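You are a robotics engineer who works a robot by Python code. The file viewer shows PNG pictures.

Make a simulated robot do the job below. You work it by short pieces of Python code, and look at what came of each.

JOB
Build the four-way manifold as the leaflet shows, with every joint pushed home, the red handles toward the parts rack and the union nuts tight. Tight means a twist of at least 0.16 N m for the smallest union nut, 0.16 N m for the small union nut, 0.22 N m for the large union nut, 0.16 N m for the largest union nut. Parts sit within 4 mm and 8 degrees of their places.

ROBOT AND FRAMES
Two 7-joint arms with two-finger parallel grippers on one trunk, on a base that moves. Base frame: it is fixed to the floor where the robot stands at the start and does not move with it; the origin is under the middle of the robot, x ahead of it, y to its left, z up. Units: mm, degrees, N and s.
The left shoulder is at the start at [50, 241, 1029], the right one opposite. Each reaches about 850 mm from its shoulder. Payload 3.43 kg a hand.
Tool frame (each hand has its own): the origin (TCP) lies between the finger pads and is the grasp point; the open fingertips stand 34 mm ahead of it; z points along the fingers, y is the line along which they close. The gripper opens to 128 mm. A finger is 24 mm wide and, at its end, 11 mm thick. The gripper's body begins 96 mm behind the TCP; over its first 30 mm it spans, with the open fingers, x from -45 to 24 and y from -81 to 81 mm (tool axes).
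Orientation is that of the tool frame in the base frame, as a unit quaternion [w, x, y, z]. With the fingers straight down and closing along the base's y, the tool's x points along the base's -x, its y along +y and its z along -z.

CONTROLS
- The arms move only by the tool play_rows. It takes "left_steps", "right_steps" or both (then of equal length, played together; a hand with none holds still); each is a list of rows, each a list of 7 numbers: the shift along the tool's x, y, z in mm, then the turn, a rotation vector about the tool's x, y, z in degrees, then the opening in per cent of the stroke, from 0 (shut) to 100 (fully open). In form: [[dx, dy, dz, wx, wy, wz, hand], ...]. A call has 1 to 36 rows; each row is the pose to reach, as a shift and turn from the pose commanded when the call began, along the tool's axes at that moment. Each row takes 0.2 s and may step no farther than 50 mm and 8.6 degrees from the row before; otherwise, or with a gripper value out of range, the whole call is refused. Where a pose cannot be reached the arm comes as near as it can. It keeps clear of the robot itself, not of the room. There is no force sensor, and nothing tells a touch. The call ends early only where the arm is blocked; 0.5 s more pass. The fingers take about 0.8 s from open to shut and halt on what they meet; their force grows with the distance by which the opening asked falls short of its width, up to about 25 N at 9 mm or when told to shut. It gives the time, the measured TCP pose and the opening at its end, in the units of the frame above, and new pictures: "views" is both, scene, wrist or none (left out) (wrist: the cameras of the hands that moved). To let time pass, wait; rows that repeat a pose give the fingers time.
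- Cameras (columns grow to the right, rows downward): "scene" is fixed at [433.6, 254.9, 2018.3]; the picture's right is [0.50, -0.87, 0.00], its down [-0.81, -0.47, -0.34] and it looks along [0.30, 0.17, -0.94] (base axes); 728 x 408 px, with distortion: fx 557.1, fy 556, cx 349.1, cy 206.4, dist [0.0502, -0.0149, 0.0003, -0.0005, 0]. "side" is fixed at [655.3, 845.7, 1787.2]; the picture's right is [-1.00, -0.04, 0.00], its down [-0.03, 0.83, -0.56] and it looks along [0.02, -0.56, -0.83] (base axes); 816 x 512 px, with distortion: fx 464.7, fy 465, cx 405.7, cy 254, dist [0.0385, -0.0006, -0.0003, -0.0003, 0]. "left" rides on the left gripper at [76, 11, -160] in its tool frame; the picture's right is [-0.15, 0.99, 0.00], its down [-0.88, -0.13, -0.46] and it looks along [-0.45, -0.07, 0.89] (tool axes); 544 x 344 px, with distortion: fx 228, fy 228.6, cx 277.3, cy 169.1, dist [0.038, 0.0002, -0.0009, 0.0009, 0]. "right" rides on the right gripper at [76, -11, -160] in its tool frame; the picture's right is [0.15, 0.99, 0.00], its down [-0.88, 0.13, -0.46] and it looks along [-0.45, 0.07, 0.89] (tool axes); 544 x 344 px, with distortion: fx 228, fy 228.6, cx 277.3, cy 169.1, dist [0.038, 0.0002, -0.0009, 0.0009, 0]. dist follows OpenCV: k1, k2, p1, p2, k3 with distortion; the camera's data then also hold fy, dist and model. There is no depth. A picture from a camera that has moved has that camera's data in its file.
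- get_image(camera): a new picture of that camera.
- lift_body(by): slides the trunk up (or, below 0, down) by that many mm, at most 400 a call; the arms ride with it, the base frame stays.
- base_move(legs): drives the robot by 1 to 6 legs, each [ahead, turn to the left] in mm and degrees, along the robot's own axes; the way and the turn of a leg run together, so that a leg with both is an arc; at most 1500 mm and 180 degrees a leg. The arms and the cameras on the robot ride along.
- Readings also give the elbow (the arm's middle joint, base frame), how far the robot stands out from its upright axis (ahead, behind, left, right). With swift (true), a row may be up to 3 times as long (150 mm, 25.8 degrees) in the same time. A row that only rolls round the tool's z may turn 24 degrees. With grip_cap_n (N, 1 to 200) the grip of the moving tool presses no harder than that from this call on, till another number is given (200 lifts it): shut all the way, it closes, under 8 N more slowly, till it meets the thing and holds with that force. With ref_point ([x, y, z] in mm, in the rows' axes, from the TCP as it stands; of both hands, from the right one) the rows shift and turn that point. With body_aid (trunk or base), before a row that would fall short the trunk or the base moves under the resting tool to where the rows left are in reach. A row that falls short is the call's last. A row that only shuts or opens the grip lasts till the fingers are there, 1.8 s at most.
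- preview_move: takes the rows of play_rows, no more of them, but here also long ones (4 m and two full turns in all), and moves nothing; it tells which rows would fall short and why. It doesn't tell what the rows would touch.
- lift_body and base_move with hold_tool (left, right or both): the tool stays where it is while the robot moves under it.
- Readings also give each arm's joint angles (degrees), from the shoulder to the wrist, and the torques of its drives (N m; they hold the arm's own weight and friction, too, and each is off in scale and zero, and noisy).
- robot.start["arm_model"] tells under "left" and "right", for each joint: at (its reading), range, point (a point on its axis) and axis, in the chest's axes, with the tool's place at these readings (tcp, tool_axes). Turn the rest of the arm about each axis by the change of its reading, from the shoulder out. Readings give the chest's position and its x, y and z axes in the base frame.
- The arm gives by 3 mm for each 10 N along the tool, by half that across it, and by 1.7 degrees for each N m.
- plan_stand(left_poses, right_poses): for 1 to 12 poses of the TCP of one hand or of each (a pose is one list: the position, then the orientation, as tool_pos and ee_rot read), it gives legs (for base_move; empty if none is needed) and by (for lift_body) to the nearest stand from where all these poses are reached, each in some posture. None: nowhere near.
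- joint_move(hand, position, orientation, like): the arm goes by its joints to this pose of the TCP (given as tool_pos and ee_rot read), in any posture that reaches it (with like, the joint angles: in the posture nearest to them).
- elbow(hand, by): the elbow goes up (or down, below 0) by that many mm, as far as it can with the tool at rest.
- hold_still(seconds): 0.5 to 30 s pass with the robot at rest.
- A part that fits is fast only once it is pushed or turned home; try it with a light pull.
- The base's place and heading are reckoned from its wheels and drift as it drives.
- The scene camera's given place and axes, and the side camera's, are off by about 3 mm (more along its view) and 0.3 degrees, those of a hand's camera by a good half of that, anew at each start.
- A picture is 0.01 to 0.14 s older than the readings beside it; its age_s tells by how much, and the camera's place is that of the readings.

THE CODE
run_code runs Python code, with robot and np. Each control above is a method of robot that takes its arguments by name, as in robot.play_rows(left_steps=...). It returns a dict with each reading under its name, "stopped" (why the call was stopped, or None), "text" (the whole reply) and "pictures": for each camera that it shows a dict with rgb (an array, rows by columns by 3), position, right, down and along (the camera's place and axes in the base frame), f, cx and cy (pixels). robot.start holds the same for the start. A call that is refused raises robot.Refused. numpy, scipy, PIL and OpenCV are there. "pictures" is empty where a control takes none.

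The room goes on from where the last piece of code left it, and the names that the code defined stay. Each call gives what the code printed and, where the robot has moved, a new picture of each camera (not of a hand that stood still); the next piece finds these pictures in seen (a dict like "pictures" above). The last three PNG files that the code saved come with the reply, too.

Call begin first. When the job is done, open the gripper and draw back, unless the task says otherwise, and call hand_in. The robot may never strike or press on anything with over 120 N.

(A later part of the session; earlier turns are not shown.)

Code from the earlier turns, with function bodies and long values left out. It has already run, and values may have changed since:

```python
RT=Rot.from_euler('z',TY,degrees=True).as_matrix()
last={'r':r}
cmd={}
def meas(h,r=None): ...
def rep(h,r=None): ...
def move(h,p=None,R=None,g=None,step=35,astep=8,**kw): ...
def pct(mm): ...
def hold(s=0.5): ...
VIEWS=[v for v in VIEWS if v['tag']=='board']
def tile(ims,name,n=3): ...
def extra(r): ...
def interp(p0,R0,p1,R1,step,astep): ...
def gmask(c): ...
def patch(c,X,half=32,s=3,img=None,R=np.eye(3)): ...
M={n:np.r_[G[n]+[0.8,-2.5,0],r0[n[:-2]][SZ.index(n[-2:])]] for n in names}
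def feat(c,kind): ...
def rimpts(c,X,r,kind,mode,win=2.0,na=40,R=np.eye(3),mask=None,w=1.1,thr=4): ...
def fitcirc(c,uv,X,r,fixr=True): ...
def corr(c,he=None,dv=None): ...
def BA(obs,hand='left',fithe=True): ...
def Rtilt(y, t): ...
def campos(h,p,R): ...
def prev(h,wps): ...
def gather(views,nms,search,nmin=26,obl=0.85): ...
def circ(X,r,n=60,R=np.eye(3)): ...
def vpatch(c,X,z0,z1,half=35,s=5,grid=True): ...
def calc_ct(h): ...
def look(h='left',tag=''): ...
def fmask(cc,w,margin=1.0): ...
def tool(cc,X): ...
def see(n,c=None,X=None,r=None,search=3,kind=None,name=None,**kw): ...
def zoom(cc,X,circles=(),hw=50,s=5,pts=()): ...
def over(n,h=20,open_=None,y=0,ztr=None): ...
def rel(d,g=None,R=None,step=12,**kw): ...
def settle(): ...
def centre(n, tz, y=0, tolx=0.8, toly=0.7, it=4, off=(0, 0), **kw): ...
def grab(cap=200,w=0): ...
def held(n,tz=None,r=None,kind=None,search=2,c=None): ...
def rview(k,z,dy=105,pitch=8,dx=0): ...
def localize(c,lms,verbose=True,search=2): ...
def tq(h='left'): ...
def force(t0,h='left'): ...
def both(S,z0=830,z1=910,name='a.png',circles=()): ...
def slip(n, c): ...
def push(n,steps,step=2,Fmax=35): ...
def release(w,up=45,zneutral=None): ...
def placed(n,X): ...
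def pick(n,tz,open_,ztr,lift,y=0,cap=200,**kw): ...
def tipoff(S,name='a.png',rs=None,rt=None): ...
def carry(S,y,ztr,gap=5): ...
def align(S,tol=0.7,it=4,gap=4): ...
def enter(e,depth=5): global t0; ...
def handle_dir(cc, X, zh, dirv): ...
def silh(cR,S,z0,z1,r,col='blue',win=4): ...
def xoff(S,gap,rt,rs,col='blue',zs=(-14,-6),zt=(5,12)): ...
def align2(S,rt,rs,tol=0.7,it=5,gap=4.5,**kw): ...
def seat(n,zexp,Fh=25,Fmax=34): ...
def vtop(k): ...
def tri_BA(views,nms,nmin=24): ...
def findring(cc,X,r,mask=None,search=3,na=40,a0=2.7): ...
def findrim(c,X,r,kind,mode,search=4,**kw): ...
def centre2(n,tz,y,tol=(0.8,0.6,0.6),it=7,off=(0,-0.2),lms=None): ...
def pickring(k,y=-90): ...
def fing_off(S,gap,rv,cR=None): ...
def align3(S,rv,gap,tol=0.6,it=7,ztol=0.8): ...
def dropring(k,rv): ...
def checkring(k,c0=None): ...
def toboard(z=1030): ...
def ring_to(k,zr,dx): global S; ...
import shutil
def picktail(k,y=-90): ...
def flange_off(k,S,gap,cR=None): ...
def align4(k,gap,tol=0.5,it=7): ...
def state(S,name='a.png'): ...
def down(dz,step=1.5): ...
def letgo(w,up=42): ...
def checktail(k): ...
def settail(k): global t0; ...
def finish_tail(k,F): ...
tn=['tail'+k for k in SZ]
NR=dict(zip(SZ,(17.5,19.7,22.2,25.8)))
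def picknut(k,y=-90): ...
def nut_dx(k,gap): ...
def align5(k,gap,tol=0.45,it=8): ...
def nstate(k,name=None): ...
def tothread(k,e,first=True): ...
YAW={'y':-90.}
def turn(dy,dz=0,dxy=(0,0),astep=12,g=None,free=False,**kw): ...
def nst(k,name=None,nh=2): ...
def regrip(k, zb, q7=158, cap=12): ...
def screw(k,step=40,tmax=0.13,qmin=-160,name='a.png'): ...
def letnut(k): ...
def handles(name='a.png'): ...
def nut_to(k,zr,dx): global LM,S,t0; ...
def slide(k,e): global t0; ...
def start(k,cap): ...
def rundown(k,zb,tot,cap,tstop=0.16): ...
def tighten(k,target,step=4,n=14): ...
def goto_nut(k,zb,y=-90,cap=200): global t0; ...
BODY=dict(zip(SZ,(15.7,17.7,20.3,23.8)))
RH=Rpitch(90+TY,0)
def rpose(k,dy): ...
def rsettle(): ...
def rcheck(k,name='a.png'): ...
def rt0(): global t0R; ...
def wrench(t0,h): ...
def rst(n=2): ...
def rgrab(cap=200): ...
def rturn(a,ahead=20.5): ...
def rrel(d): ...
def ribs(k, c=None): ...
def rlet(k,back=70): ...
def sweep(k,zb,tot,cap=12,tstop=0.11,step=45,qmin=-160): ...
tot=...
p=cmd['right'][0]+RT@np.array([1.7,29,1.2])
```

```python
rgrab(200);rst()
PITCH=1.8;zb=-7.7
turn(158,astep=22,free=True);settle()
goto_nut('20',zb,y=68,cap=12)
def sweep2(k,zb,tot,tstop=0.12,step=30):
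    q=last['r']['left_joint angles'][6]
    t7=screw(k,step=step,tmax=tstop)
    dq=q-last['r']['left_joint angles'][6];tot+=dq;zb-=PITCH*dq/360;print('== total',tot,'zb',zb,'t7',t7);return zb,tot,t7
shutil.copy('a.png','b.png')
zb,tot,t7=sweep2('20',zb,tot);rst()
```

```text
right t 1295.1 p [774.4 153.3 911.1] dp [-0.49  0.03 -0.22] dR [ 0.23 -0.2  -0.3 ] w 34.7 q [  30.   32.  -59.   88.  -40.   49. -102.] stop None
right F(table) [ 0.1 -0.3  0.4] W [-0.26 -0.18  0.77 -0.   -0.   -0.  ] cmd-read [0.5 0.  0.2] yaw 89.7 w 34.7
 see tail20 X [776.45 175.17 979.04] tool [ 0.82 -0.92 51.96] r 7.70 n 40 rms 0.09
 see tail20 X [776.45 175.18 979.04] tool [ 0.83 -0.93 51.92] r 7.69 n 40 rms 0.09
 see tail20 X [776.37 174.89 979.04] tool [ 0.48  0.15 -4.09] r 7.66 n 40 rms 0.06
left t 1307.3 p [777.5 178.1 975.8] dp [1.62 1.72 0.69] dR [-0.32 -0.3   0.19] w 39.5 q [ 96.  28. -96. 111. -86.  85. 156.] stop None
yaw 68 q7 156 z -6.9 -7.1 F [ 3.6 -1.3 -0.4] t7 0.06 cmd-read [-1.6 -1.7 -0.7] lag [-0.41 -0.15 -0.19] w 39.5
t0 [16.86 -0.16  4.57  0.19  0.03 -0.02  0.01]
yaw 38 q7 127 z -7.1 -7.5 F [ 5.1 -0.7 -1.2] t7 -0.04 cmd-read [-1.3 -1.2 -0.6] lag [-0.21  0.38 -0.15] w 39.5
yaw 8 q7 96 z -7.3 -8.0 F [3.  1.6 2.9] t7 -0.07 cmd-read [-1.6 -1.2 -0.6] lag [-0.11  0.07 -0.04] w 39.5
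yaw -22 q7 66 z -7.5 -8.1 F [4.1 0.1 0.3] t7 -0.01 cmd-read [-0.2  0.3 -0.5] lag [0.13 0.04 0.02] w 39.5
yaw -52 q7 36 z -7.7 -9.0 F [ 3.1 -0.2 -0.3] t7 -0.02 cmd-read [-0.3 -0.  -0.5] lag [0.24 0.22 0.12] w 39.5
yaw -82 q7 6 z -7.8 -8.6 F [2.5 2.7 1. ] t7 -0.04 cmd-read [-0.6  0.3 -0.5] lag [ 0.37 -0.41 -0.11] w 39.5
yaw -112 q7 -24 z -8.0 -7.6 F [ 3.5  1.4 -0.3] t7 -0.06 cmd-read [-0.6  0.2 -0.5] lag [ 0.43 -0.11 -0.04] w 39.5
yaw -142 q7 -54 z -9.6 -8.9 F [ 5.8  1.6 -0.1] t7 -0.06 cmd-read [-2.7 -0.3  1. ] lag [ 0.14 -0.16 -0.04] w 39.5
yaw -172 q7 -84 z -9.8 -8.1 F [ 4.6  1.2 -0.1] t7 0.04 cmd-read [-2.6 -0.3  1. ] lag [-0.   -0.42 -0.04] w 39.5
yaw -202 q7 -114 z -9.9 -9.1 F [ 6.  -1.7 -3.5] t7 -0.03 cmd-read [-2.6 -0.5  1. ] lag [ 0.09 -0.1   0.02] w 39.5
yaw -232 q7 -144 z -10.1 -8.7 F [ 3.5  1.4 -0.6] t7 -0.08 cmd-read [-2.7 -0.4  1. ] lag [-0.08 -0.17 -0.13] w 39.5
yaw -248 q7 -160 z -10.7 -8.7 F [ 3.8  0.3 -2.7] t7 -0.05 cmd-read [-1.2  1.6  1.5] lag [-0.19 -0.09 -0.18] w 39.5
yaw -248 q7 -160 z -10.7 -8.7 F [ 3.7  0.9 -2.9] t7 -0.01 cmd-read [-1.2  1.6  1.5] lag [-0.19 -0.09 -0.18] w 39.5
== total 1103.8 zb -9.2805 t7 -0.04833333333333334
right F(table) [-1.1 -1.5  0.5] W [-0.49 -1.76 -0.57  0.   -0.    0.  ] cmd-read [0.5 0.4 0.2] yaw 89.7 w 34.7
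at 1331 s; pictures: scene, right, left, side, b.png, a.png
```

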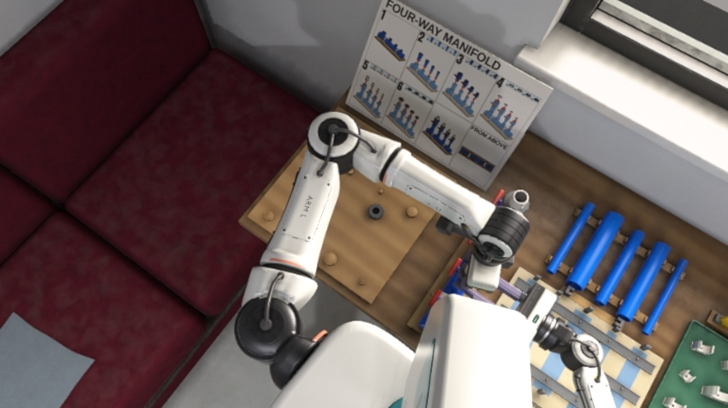

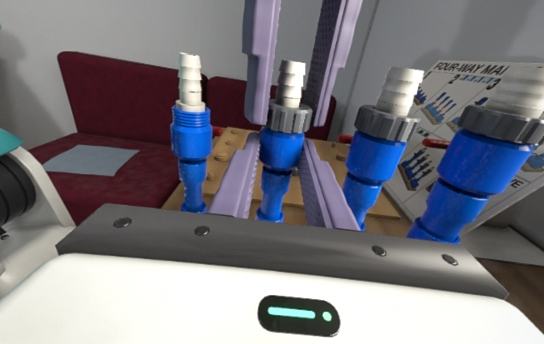

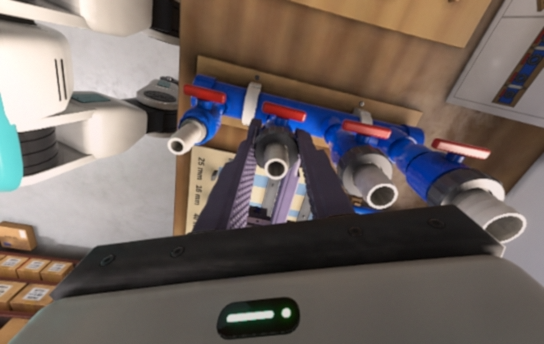

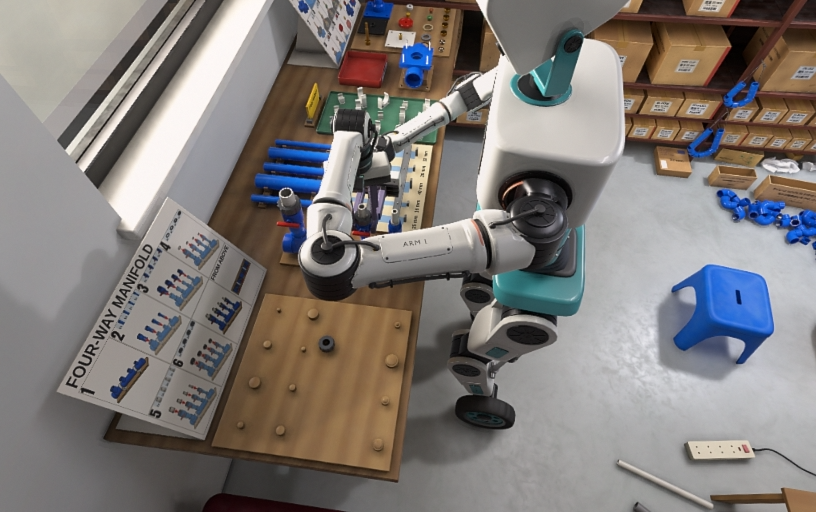

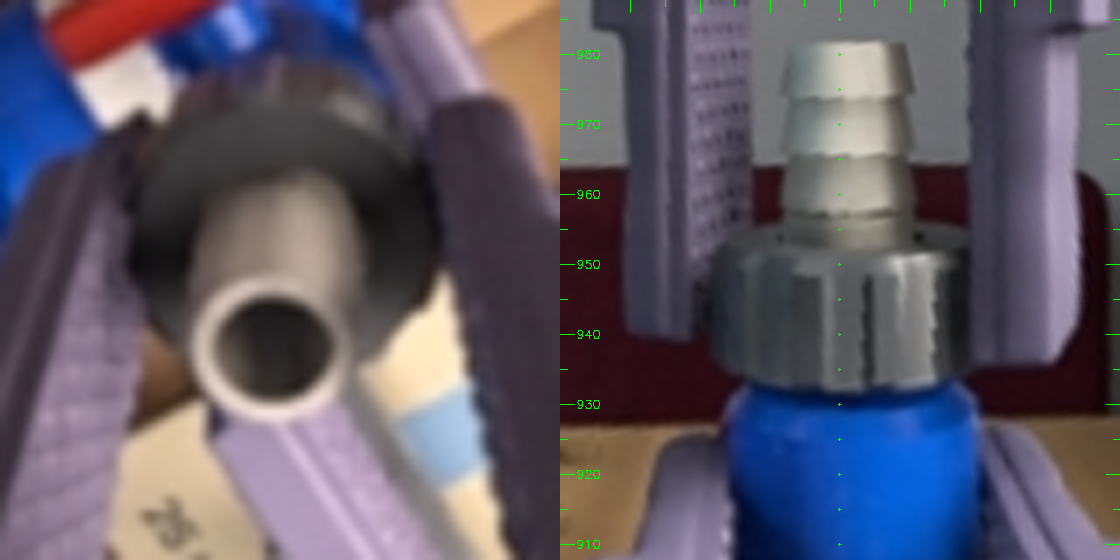

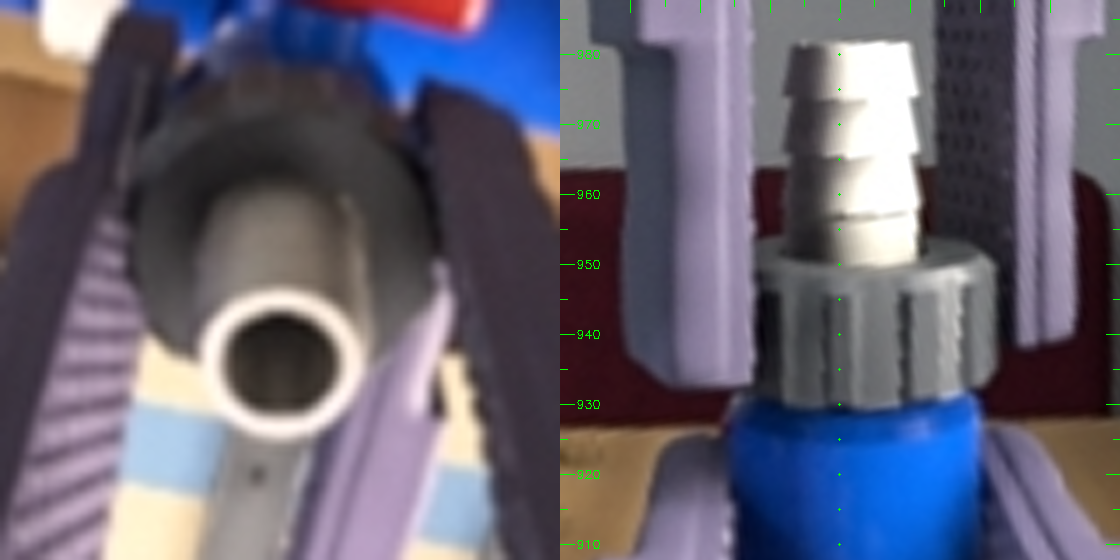

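```python
PITCH=2.3;zb=-10.0
regrip('20',zb,cap=12)
zb,tot,t7=sweep2('20',zb,tot,step=20);rst()
```

```text
see tail20 X [776.47 174.88 979.04] tool [ 2.54 -0.42 -8.34] r 7.64 n 40 rms 0.06
 see tail20 X [776.39 174.89 979.04] tool [ 0.12 -0.78 -5.02] r 7.64 n 40 rms 0.08
left t 1340.5 p [777.7 175.2 974.1] dp [ 0.38 -0.18 -0.03] dR [-0.07 -0.05  0.01] w 40.2 q [ 86.  27. -85. 111. -92.  94. 158.] stop None
yaw 49 q7 138 z -10.0 -9.9 F [ 1.  -0.3 -1. ] t7 0.04 cmd-read [-0.5  0.3 -0. ] lag [-0.27  0.13 -0.15] w 40.1
yaw 29 q7 117 z -10.2 -9.3 F [ 1.  -0.4 -1.8] t7 0.04 cmd-read [-0.6  0.4  0.1] lag [-0.17 -0.16 -0.01] w 40.1
yaw 9 q7 98 z -10.3 -9.8 F [ 3.9 -0.1 -7.7] t7 -0.03 cmd-read [-0.2  0.3  0. ] lag [-0.1   0.21 -0.47] w 40.1
yaw -11 q7 78 z -10.3 -10.4 F [ 3.9  0.5 -4.8] t7 -0.10 cmd-read [-0.2  0.6 -0.1] lag [ 0.26  0.06 -0.01] w 40.1
yaw -31 q7 58 z -9.4 -9.7 F [-0.6  0.7 -6. ] t7 -0.00 cmd-read [ 0.1 -0.1 -1.1] lag [ 0.01 -0.39 -0.25] w 39.8
yaw -51 q7 38 z -10.4 -8.3 F [ 3.7  1.  -2.2] t7 -0.14 cmd-read [ 0.5  0.1 -0.2] lag [0.21 0.12 0.05] w 39.4
yaw -51 q7 38 z -10.4 -8.3 F [ 3.7  0.5 -1.9] t7 -0.15 cmd-read [ 0.5  0.1 -0.2] lag [0.21 0.12 0.05] w 39.4
== total 1223.7 zb -10.766027777777778 t7 -0.13833333333333334
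right F(table) [-1.3 -2.  -0.1] W [-1.72 -2.29 -0.89  0.   -0.   -0.  ] cmd-read [0.6 0.5 0.3] yaw 89.7 w 34.7
at 1353 s; pictures: scene, right, left, side, a.png
```

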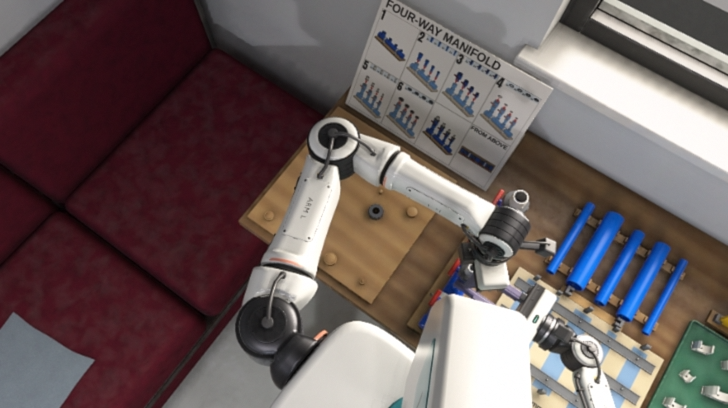

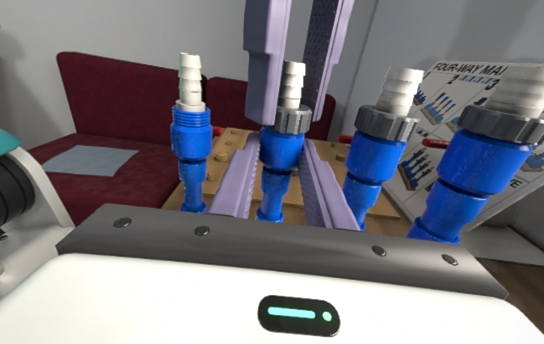

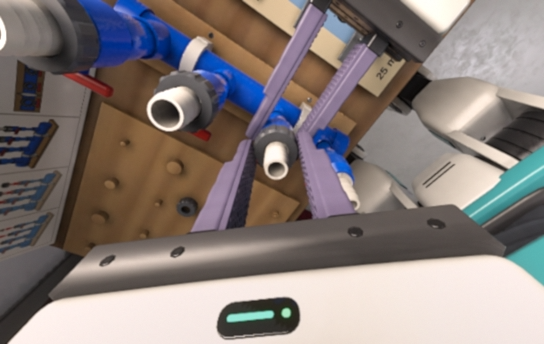

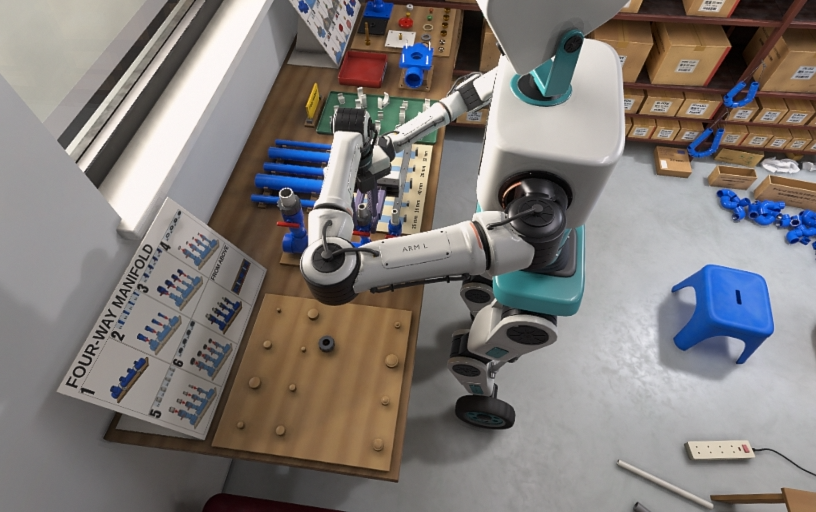

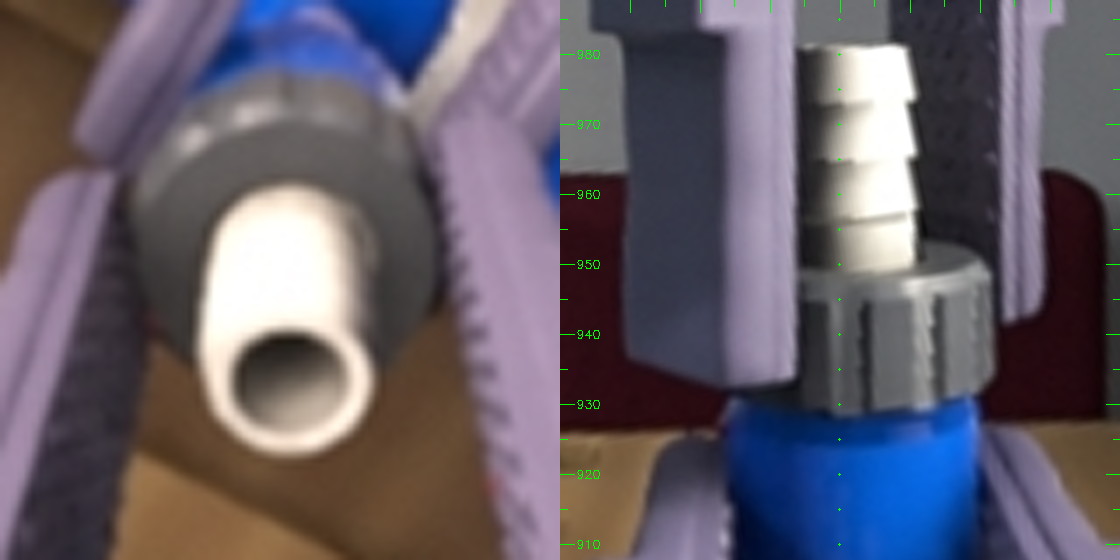

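```python
def tighten2(k,target,n=16,step=4):
    ims=[ribs(k)];hist=[]
    for i in range(n):
        if last['r']['left_joint angles'][6]<-166: print('joint end');break
        turn(-step,astep=2);F,t7=nst(k,nh=3);hist.append(-t7);ims.append(ribs(k))
        if len(hist)>1 and np.mean(hist[-2:])>=target or hist[-1]>target+0.05: break
    tile(ims[-12:],'b.png',3);return hist
grab(200);nst('20');h=tighten2('20',0.28);rst();print(np.round(h,2))
```

```text
left t 1353.8 p [776.7 175.2 973.6] dp [-0.62 -0.18  0.24] dR [ 0.02 -0.24 -0.05] w 39.3 q [ 86.  27. -85. 111. -92.  94.  38.] stop None
yaw -51 q7 38 z -10.4 -8.3 F [ 4.   0.5 -2. ] t7 -0.11 cmd-read [ 0.6  0.2 -0.2] lag [0.21 0.12 0.05] w 39.3
yaw -55 q7 34 z -10.4 -8.8 F [1.6 0.5 1.8] t7 -0.08 cmd-read [ 0.4  0.1 -0.2] lag [ 0.1  -0.09 -0.25] w 39.3
yaw -59 q7 30 z -10.4 -9.0 F [ 3.7 -1.4  4.1] t7 -0.18 cmd-read [ 0.6 -0.3 -0.2] lag [ 0.08  0.32 -0.24] w 39.3
yaw -63 q7 26 z -10.4 -9.3 F [ 4.3 -2.3  1.9] t7 -0.12 cmd-read [ 0.6 -0.4 -0.2] lag [ 0.09  0.32 -0.33] w 39.3
yaw -67 q7 22 z -10.4 -8.8 F [ 3.9 -1.5  2. ] t7 -0.22 cmd-read [ 0.5 -0.4 -0.2] lag [ 0.2   0.25 -0.23] w 39.3
yaw -71 q7 18 z -10.5 -8.8 F [ 3.9 -1.4  1.9] t7 -0.18 cmd-read [ 0.5 -0.4 -0.1] lag [ 0.11  0.31 -0.38] w 39.3
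yaw -75 q7 14 z -10.5 -9.0 F [ 4.6 -0.6  2.2] t7 -0.25 cmd-read [ 0.6 -0.3 -0.1] lag [ 0.3   0.16 -0.46] w 39.3
yaw -79 q7 10 z -10.5 -9.2 F [ 3.1 -1.3  2.1] t7 -0.19 cmd-read [ 0.3 -0.4 -0.1] lag [ 0.23  0.07 -0.32] w 39.3
yaw -83 q7 6 z -10.5 -8.4 F [ 2.1  0.1 -1.4] t7 -0.17 cmd-read [ 0.1 -0.2 -0.1] lag [ 0.23  0.06 -0.59] w 39.3
yaw -87 q7 2 z -10.6 -8.6 F [4.8 0.8 1.2] t7 -0.25 cmd-read [ 0.5  0.1 -0. ] lag [ 0.39  0.05 -0.21] w 39.3
yaw -91 q7 -2 z -10.6 -8.5 F [3.2 2.1 1.9] t7 -0.29 cmd-read [ 0.1  0.4 -0. ] lag [ 0.22 -0.12 -0.16] w 39.3
yaw -95 q7 -6 z -10.6 -9.1 F [ 4.5 -1.7 -1.4] t7 -0.30 cmd-read [ 0.3 -0.2 -0. ] lag [ 0.33  0.27 -0.18] w 39.3
right F(table) [-2.1 -0.5 -0.7] W [-3.24 -1.33 -1.95  0.01 -0.   -0.  ] cmd-read [ 0.1 -0.3  0.3] yaw 89.7 w 34.7
[0.08 0.18 0.12 0.22 0.18 0.25 0.19 0.17 0.25 0.29 0.3 ]
at 1380 s; pictures: scene, right, left, side, b.png
```

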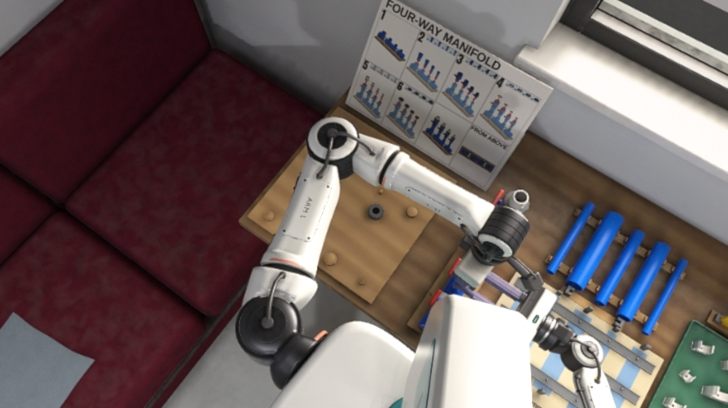

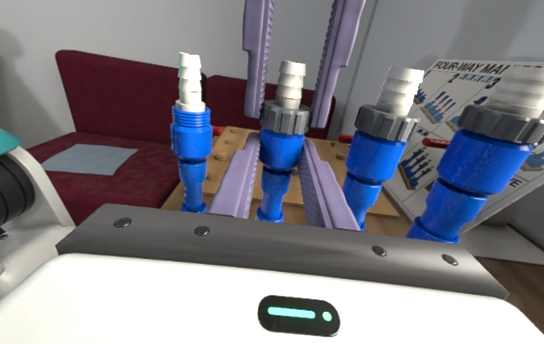

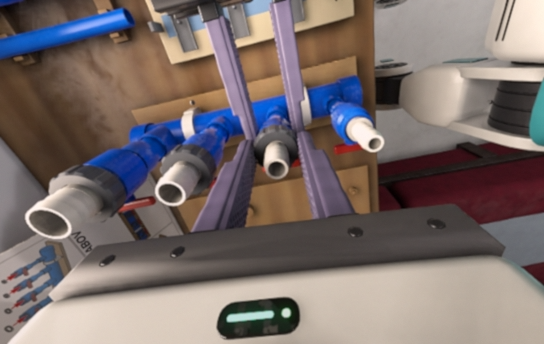

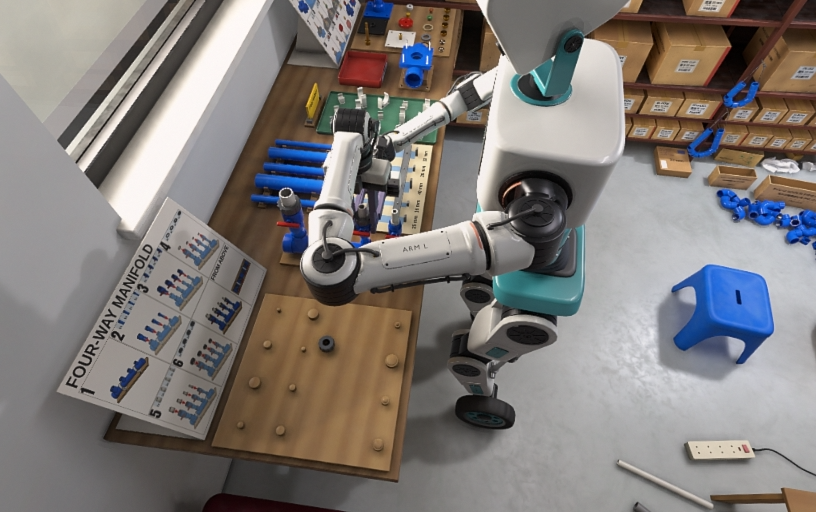

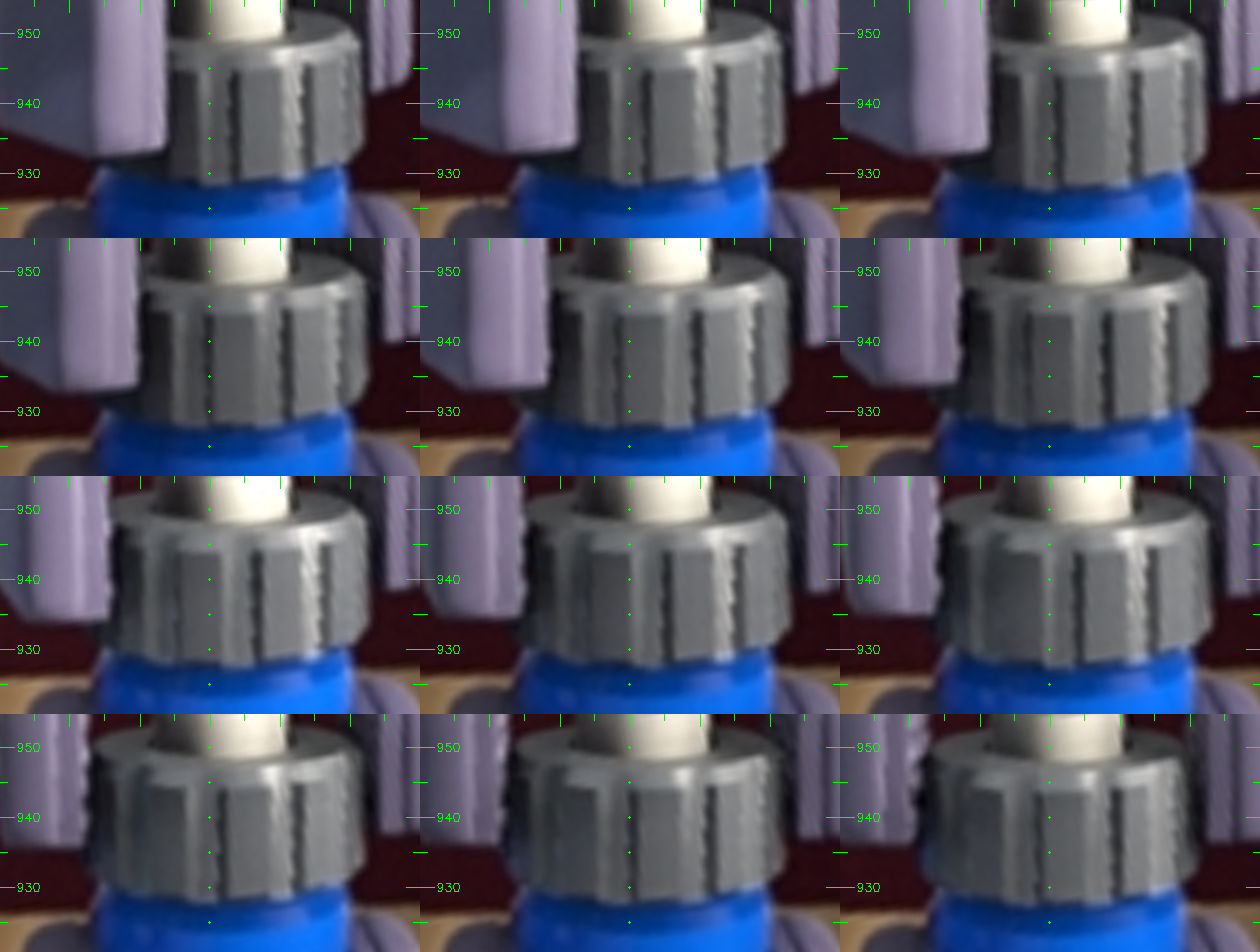

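```python
letnut('20');handles();rst();cc,cR=rcheck('20')
```

```text
16 handle (np.float64(89.8), np.float64(40.1), array([ 0.2, 27.9]))
20 handle (np.float64(88.8), np.float64(41.3), array([ 2.5, 30.2]))
25 handle (np.float64(92.7), np.float64(46.0), array([-1. , 32.8]))
right F(table) [-0.9 -0.7 -0.5] W [-1.76 -0.79 -0.23  0.    0.   -0.  ] cmd-read [-0.1 -0.3  0.3] yaw 89.8 w 34.7
at 1387 s; pictures: scene, right, left, side, a.png
```

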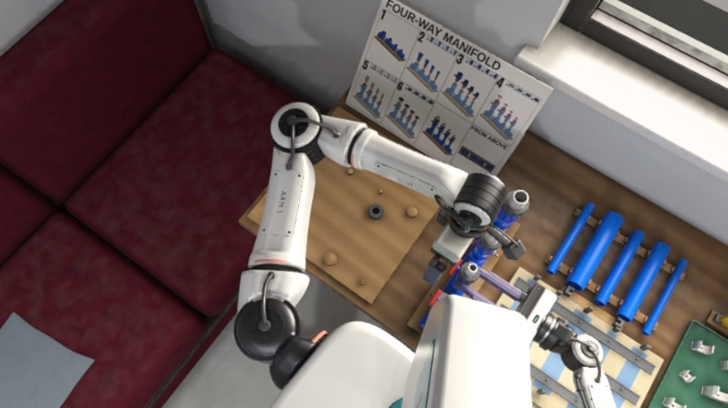

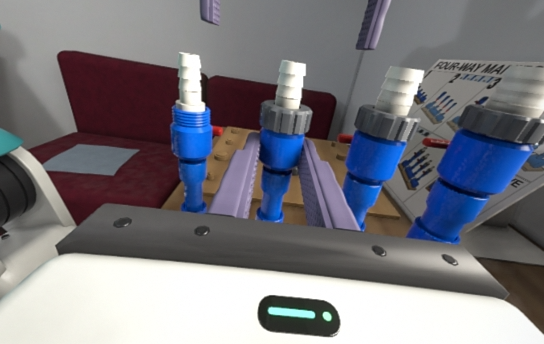

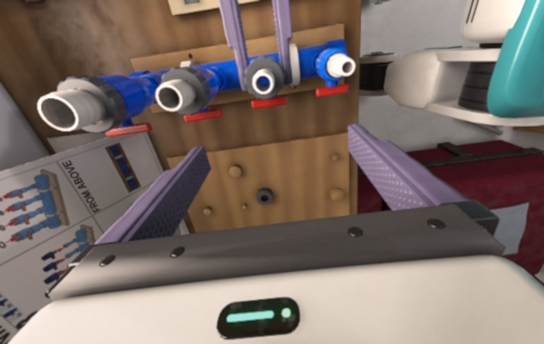

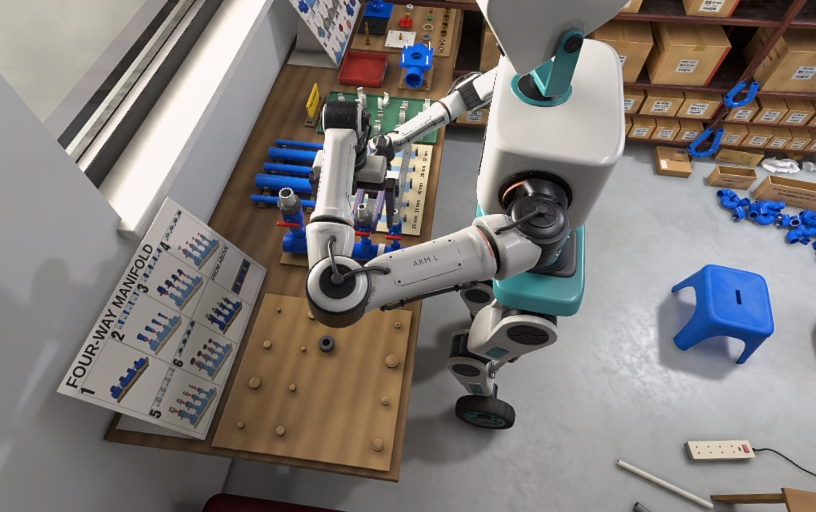

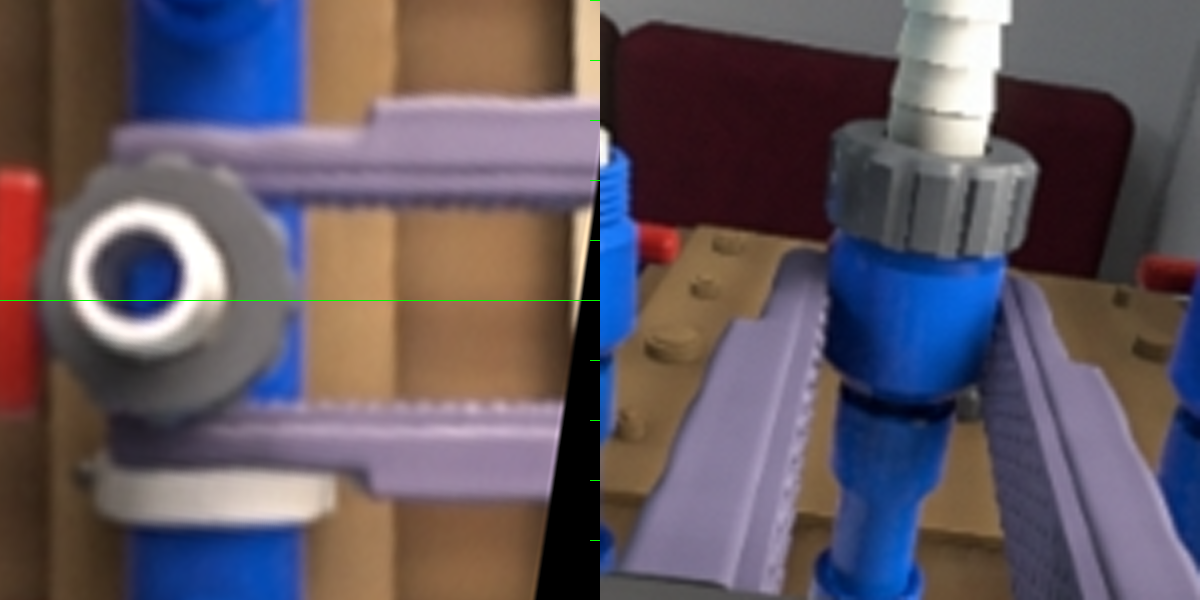

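```python
rlet('20');handles();rview('20',925)
e=nut_to('16',922,15)
```

```text
16 handle (np.float64(89.7), np.float64(40.2), array([ 0.3, 27.8]))
20 handle (np.float64(88.8), np.float64(41.6), array([ 2.5, 30.1]))
25 handle (np.float64(92.9), np.float64(46.1), array([-1. , 32.7]))
right t 1391.7 p [769.9  70.3 925.2] dp [ 0.9  -0.65  0.2 ] dR [ 0.02 -0.   -0.3 ] w 50.9 q [ 33.  45. -58.  94. -41.  53. -96.] stop None
left t 1396.4 p [855.  419.  843.6] dp [ 1.65 -0.27  2.3 ] dR [ 0.    0.   -0.09] w 50.7 q [  71.   63.  -89.  105. -103.   76.  -42.] stop None
 see nut16 X [853.36 419.24 782.3 ] tool [-0.1   2.35 62.41] r 8.30 n 40 rms 0.12
 see nut16 X [853.37 419.29 782.3 ] tool [-1.59 -1.78 20.76] r 8.31 n 39 rms 0.17
 see nut16 X [853.33 419.29 782.3 ] tool [ 0.12  1.08 22.97] r 8.30 n 40 rms 0.12
 see nut16 X [853.31 419.26 782.3 ] tool [-0.37 -0.83 23.5 ] r 8.30 n 40 rms 0.16
left t 1402.2 p [851.7 418.3 806.2] dp [-0.15 -0.05  1.19] dR [-0.06 -0.06 -0.07] w 35.9 q [  67.   62.  -91.  103. -106.   72.  -42.] stop None
 see nut16 X [852.31 418.2  782.3 ] tool [-0.22 -0.29 23.58] r 8.27 n 40 rms 0.15
left t 1404.4 p [854.1 418.1 877. ] dp [ 2.25 -0.25  1.99] dR [-0.06 -0.06  0.09] w 35.9 q [  75.   65.  -88.  108. -100.   80.  -41.] stop None
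 see nut16 X [855.42 418.42 852.46] tool [-0.51 -1.93 23.5 ] r 8.56 n 24 rms 0.25
right t 1405.9 p [710.7  78.7 921.8] dp [ 1.22  1.84 -0.2 ] dR [-0.11 -0.18 -0.05] w 50.9 q [  23.   50.  -55.  104.  -39.   49. -101.] stop None
left t 1409.9 p [ 702.7  182.9 1018.6] dp [ 0.09  0.55 -1.41] dR [-0.08 -0.08 -0.09] w 35.9 q [ 94.  27. -83. 124. -82.  95.  12.] stop None
 loc [-2.73 -1.91  0.26 -0.04 -0.36  0.74] [('tail25', 39), ('tail20', 40)]
tip-socket [-1.74 -0.72  6.79]
 fingers [-21.22  12.03  26.52  12.2 ] tail [2.5  7.69 7.63] dx -0.45
 e [-0.96 -0.72  6.79]
 loc [-2.46 -1.99  0.21 -0.03 -0.25  0.81] [('tail25', 40), ('tail20', 40)]
tip-socket [-1.68 -2.24  4.96]
 fingers [-21.08  11.76  26.66  12.25] tail [2.39 7.6  6.92] dx -0.20
 e [-0.79 -2.24  4.96]
 loc [-2.57 -3.6   0.23 -0.03 -0.3   0.76] [('tail25', 39), ('tail20', 40)]
tip-socket [-1.15  0.71  3.73]
 fingers [-20.36  12.01  27.01  12.29] tail [2.49 7.67 7.5 ] dx 0.24
 e [-0.32  0.71  3.73]
 loc [-2.57 -3.62  0.24 -0.03 -0.3   0.76] [('tail25', 39), ('tail20', 40)]
tip-socket [-1.15  0.69  3.73]
 fingers [-20.38  12.03  27.03  12.31] tail [2.47 7.67 7.45] dx 0.26
 e [-0.31  0.69  3.73]
 loc [-2.11 -3.17  0.19 -0.03 -0.53  0.75] [('tail25', 40), ('tail20', 40)]
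tip-socket [-0.96  1.   -8.91]
 fingers [-20.45  11.86  26.92  12.02] tail [2.4  7.73 6.95] dx 0.24
 e [-0.24  1.   -8.91]
 loc [-1.84 -2.71  0.09 -0.03 -0.19  0.85] [('tail25', 40), ('tail20', 40)]
tip-socket [-1.06 -1.08 -6.59]
 fingers [-20.45  11.56  27.26  12.09] tail [2.36 7.7  5.98] dx 0.45
 e [-0.16 -1.08 -6.59]
 loc [-2.67 -3.2   0.14 -0.03 -0.25  0.78] [('tail25', 40), ('tail20', 40)]
tip-socket [-0.83  0.4  -6.73]
 fingers [-20.06  11.78  27.41  11.92] tail [2.37 7.7  6.66] dx 0.70
 e [ 0.09  0.4  -6.73]
 loc [-2.66 -3.1   0.14 -0.03 -0.25  0.74] [('tail25', 39), ('tail20', 40)]
tip-socket [-0.84  0.49 -6.74]
at 1416 s; pictures: scene, right, left, side, b.png, a.png
```

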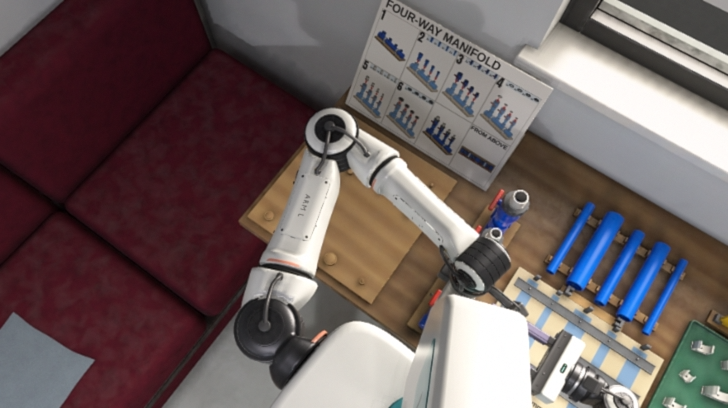

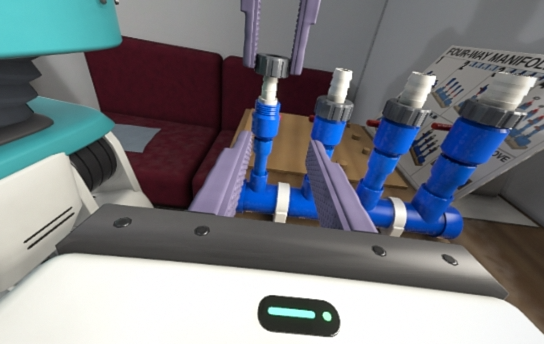

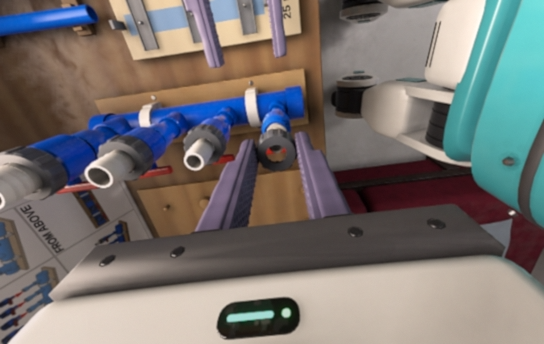

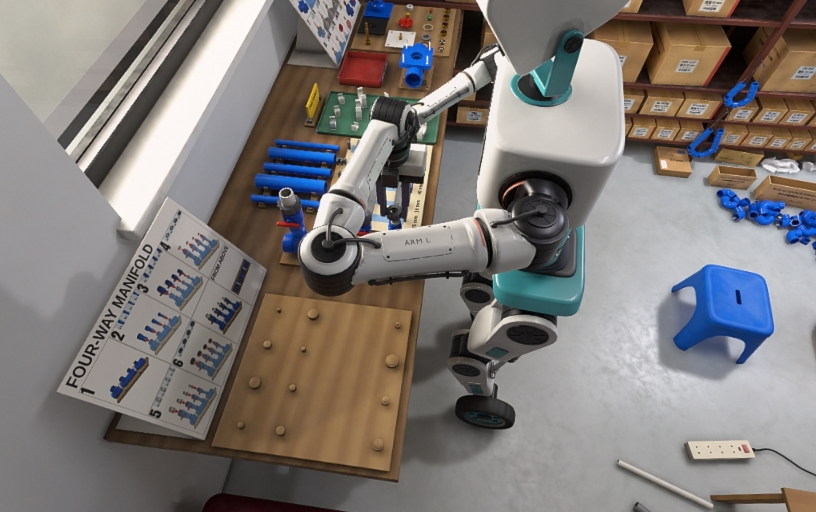

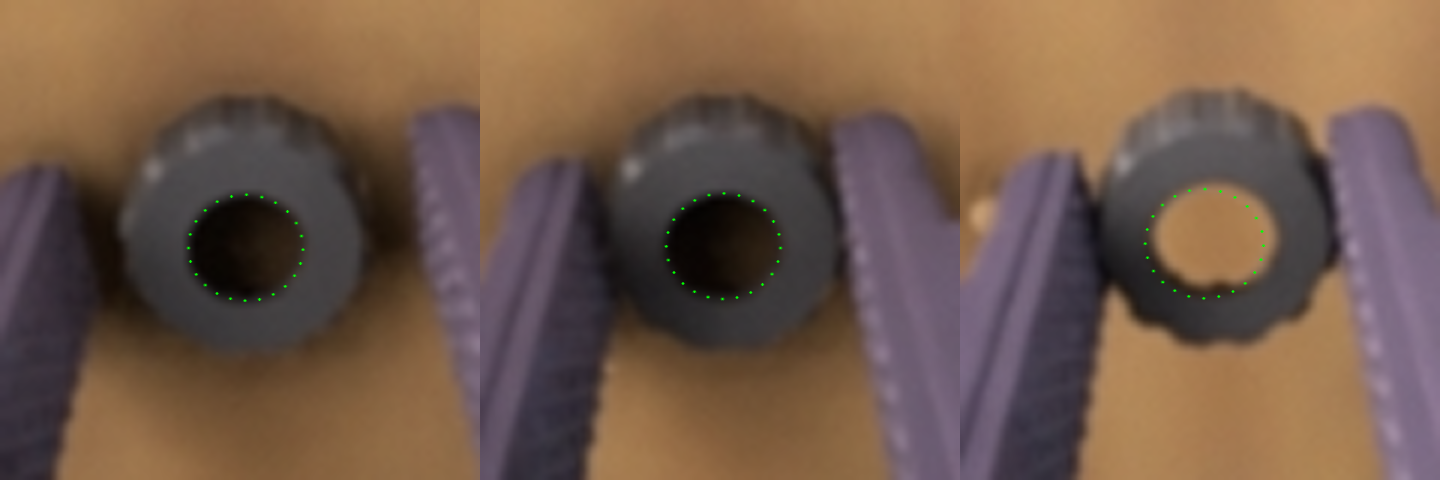

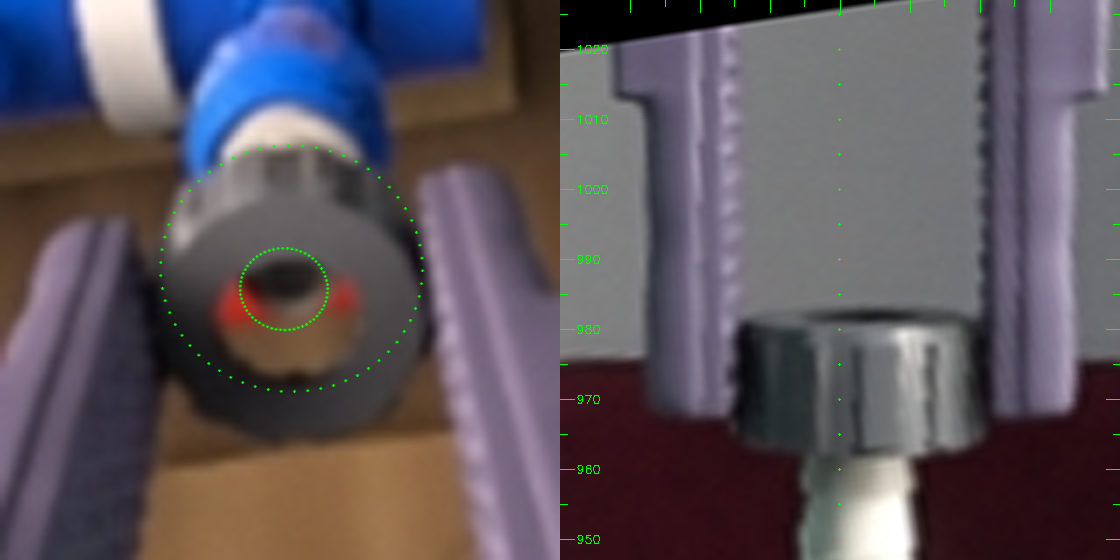

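```python
rel([0,0,22],step=4,quiet=True);settle()
P0=cmd['left'][0].copy();obs={n:[] for n in tn}
for d in ([0,45,15],[40,45,25],[80,45,35],[125,45,45]):
    move('left',P0+RT@np.array(d,float),quiet=True);settle();hold(0.5)
    c=look();c['dv']=np.zeros(6);cur={}
    for n in tn:
        dd=M[n][:3]-c['position']
        if np.hypot(*dd[:2])>0.9*-dd[2]: continue
        o=see(n,c)
        if o and o['n']>=30: cur[n]=o['X'][:2]-M[n][:2]
    print({n:v.round(2) for n,v in cur.items()})
    for n,v in cur.items(): obs[n].append((len(VIEWS),v))
```

```text
see tail16 X [703.79 182.25 972.21] tool [47.57 -0.27 69.14] r 5.67 n 40 rms 0.12
 see tail20 X [777.87 176.09 979.04] tool [ 46.68 -74.61  62.52] r 7.55 n 40 rms 0.10
 see tail25 X [858.83 167.49 987.01] tool [  47.55 -156.04   54.78] r 9.99 n 40 rms 0.11
{'tail16': array([ 0.85, -0.44]), 'tail20': array([1.44, 1.48]), 'tail25': array([-0.09, -0.15])}
 see tail16 X [704.58 183.32 972.21] tool [50.39 40.5  82.08] r 5.60 n 40 rms 0.07
 see tail20 X [779.17 177.04 979.04] tool [ 49.54 -34.36  75.44] r 7.57 n 40 rms 0.14
 see tail25 X [860.67 168.46 987.01] tool [  50.31 -116.33   67.69] r 10.01 n 40 rms 0.09
{'tail16': array([1.63, 0.63]), 'tail20': array([2.74, 2.44]), 'tail25': array([1.75, 0.82])}
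 see tail16 X [702.65 183.3  972.21] tool [47.78 78.99 88.47] r 5.56 n 40 rms 0.11
 see tail20 X [777.27 177.06 979.04] tool [46.81  4.1  81.84] r 7.65 n 39 rms 0.18
 see tail25 X [858.73 168.32 987.01] tool [ 47.67 -77.84  74.08] r 10.00 n 40 rms 0.10
 see tail32 X [946.85 158.68 997.74] tool [  48.79 -166.51   63.58] r 13.54 n 39 rms 0.09
{'tail16': array([-0.3 ,  0.61]), 'tail20': array([0.84, 2.46]), 'tail25': array([-0.19,  0.68]), 'tail32': array([-1.2 ,  0.67])}
 see tail16 X [703.28 182.52 972.21] tool [ 48.54 125.02 100.46] r 5.65 n 40 rms 0.14
 see tail20 X [778.15 176.43 979.04] tool [47.46 49.89 93.93] r 7.60 n 40 rms 0.12
 see tail25 X [860.22 167.65 987.01] tool [ 48.38 -32.68  86.29] r 10.07 n 40 rms 0.14
 see tail32 X [948.89 158.03 997.74] tool [  49.5  -121.9    75.91] r 13.61 n 40 rms 0.07
{'tail16': array([ 0.33, -0.17]), 'tail20': array([1.72, 1.83]), 'tail25': array([1.3 , 0.01]), 'tail32': array([0.84, 0.02])}
at 1426 s; pictures: scene, left, side
```

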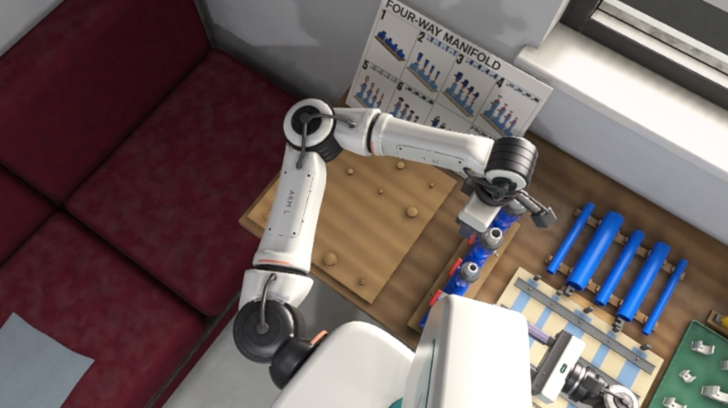

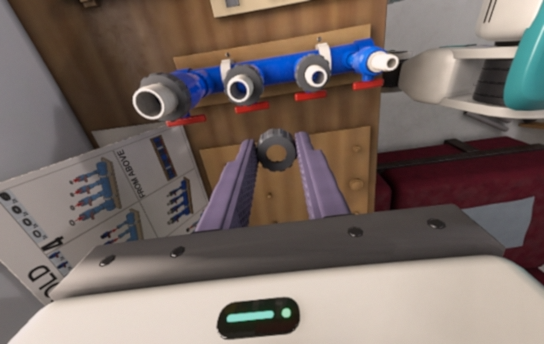

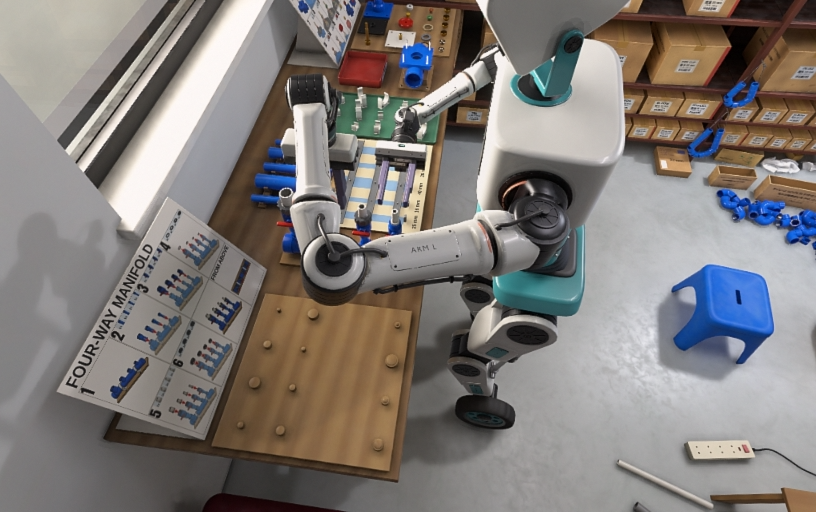

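```python
M['tail20'][:2]+=[1.0,1.8];M['val20'][:2]=M['tail20'][:2]+[0.3,-0.6];M['tail25'][:2]+=[0.1,0.15]
S=M['tail16'][:3];carry(S,-90,cmd['left'][0][2],gap=7);YAW['y']=-90.
align5('16',4,tol=1.0);e=align5('16',-7,tol=0.5);tipoff(S,rs=M['tail16'][3],rt=NR['16']);
```

```text
left t 1428.0 p [ 700.5  181.  1020.8] dp [-2.11 -1.35  0.79] dR [-0.08 -0.08 -0.09] w 35.9 q [ 94.  26. -83. 124. -82.  95.  13.] stop None
 loc [-1.24  0.36  0.11  0.   -0.03  0.06] [('tail25', 40), ('tail20', 40)]
tip-socket [-2.82 -1.04  7.48]
 fingers [-23.45  12.25  24.52  12.51] tail [2.45 7.68 7.65] dx -2.52
 e [-2.64 -1.04  7.48]
 loc [-1.19  0.01  0.64 -0.01 -0.12  0.07] [('tail25', 40), ('tail20', 40)]
tip-socket [ 0.77 -1.    3.94]
 fingers [-20.24  12.13  27.97  12.43] tail [2.35 7.58 7.27] dx 0.92
 e [ 0.86 -1.    3.94]
 loc [-1.5  -0.09 -0.31 -0.01 -0.    0.05] [('tail25', 39), ('tail20', 40)]
tip-socket [-0.96  0.41  5.78]
 fingers [-21.18  11.94  26.71  12.3 ] tail [2.42 7.64 7.41] dx -0.25
 e [-0.53  0.41  5.78]
 loc [-0.45  0.55  0.34 -0.   -0.06  0.11] [('tail25', 39), ('tail20', 40)]
tip-socket [-0.24 -0.45  3.45]
 fingers [-20.82  12.42  27.36  12.67] tail [2.4  7.62 7.65] dx 0.27
 e [ 0.06 -0.45  3.45]
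 loc [-0.45  0.55  0.34 -0.   -0.06  0.11] [('tail25', 39), ('tail20', 40)]
tip-socket [-0.24 -0.45  3.45]
 fingers [-20.73  12.05  27.4   12.23] tail [2.34 7.59 7.19] dx 0.40
 e [ 0.14 -0.45  3.45]
 loc [-0.94  0.26 -0.62  0.    0.02  0.06] [('tail25', 40), ('tail20', 40)]
tip-socket [-0.3   0.79 -4.8 ]
 fingers [-20.44  12.09  27.42  12.47] tail [2.34 7.72 6.68] dx 0.55
 e [ 0.21  0.79 -4.8 ]
 loc [-1.86  0.03  0.68 -0.01 -0.14  0.05] [('tail25', 39), ('tail20', 40)]
tip-socket [-0.51  0.73 -8.02]
 fingers [-21.26  11.9   26.73  12.25] tail [2.41 7.71 6.88] dx -0.27
 e [-0.37  0.73 -8.02]
 loc [-1.8   0.68 -0.58  0.01  0.02  0.07] [('tail25', 39), ('tail20', 40)]
tip-socket [-0.48 -0.55 -6.14]
 fingers [-20.66  11.57  27.21  12.42] tail [2.36 7.71 5.62] dx 0.31
 e [-0.   -0.55 -6.14]
 loc [-1.   -0.74 -0.14 -0.01 -0.03  0.03] [('tail25', 40), ('tail20', 39)]
tip-socket [ 0.77  0.25 -7.92]
 fingers [-19.7   12.    28.12  12.44] tail [2.36 7.74 6.84] dx 1.25
 e [ 1.06  0.25 -7.92]
 loc [-0.97  0.02 -0.36 -0.01 -0.01  0.09] [('tail25', 40), ('tail20', 40)]
tip-socket [-1.9  -0.35 -7.22]
 fingers [-21.85  11.76  25.99  12.24] tail [2.39 7.72 6.19] dx -0.92
 e [-1.31 -0.35 -7.22]
 loc [-1.62 -0.29 -0.46 -0.01  0.    0.02] [('tail25', 39), ('tail20', 40)]
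tip-socket [-0.11 -0.32 -8.06]
 fingers [-20.54  11.56  27.48  12.16] tail [2.37 7.75 5.95] dx 0.51
 e [ 0.26 -0.32 -8.06]
 loc [-1.62 -0.29 -0.46 -0.01  0.    0.02] [('tail25', 39), ('tail20', 40)]
tip-socket [-0.11 -0.33 -8.06]
at 1439 s; pictures: scene, left, side, a.png
```

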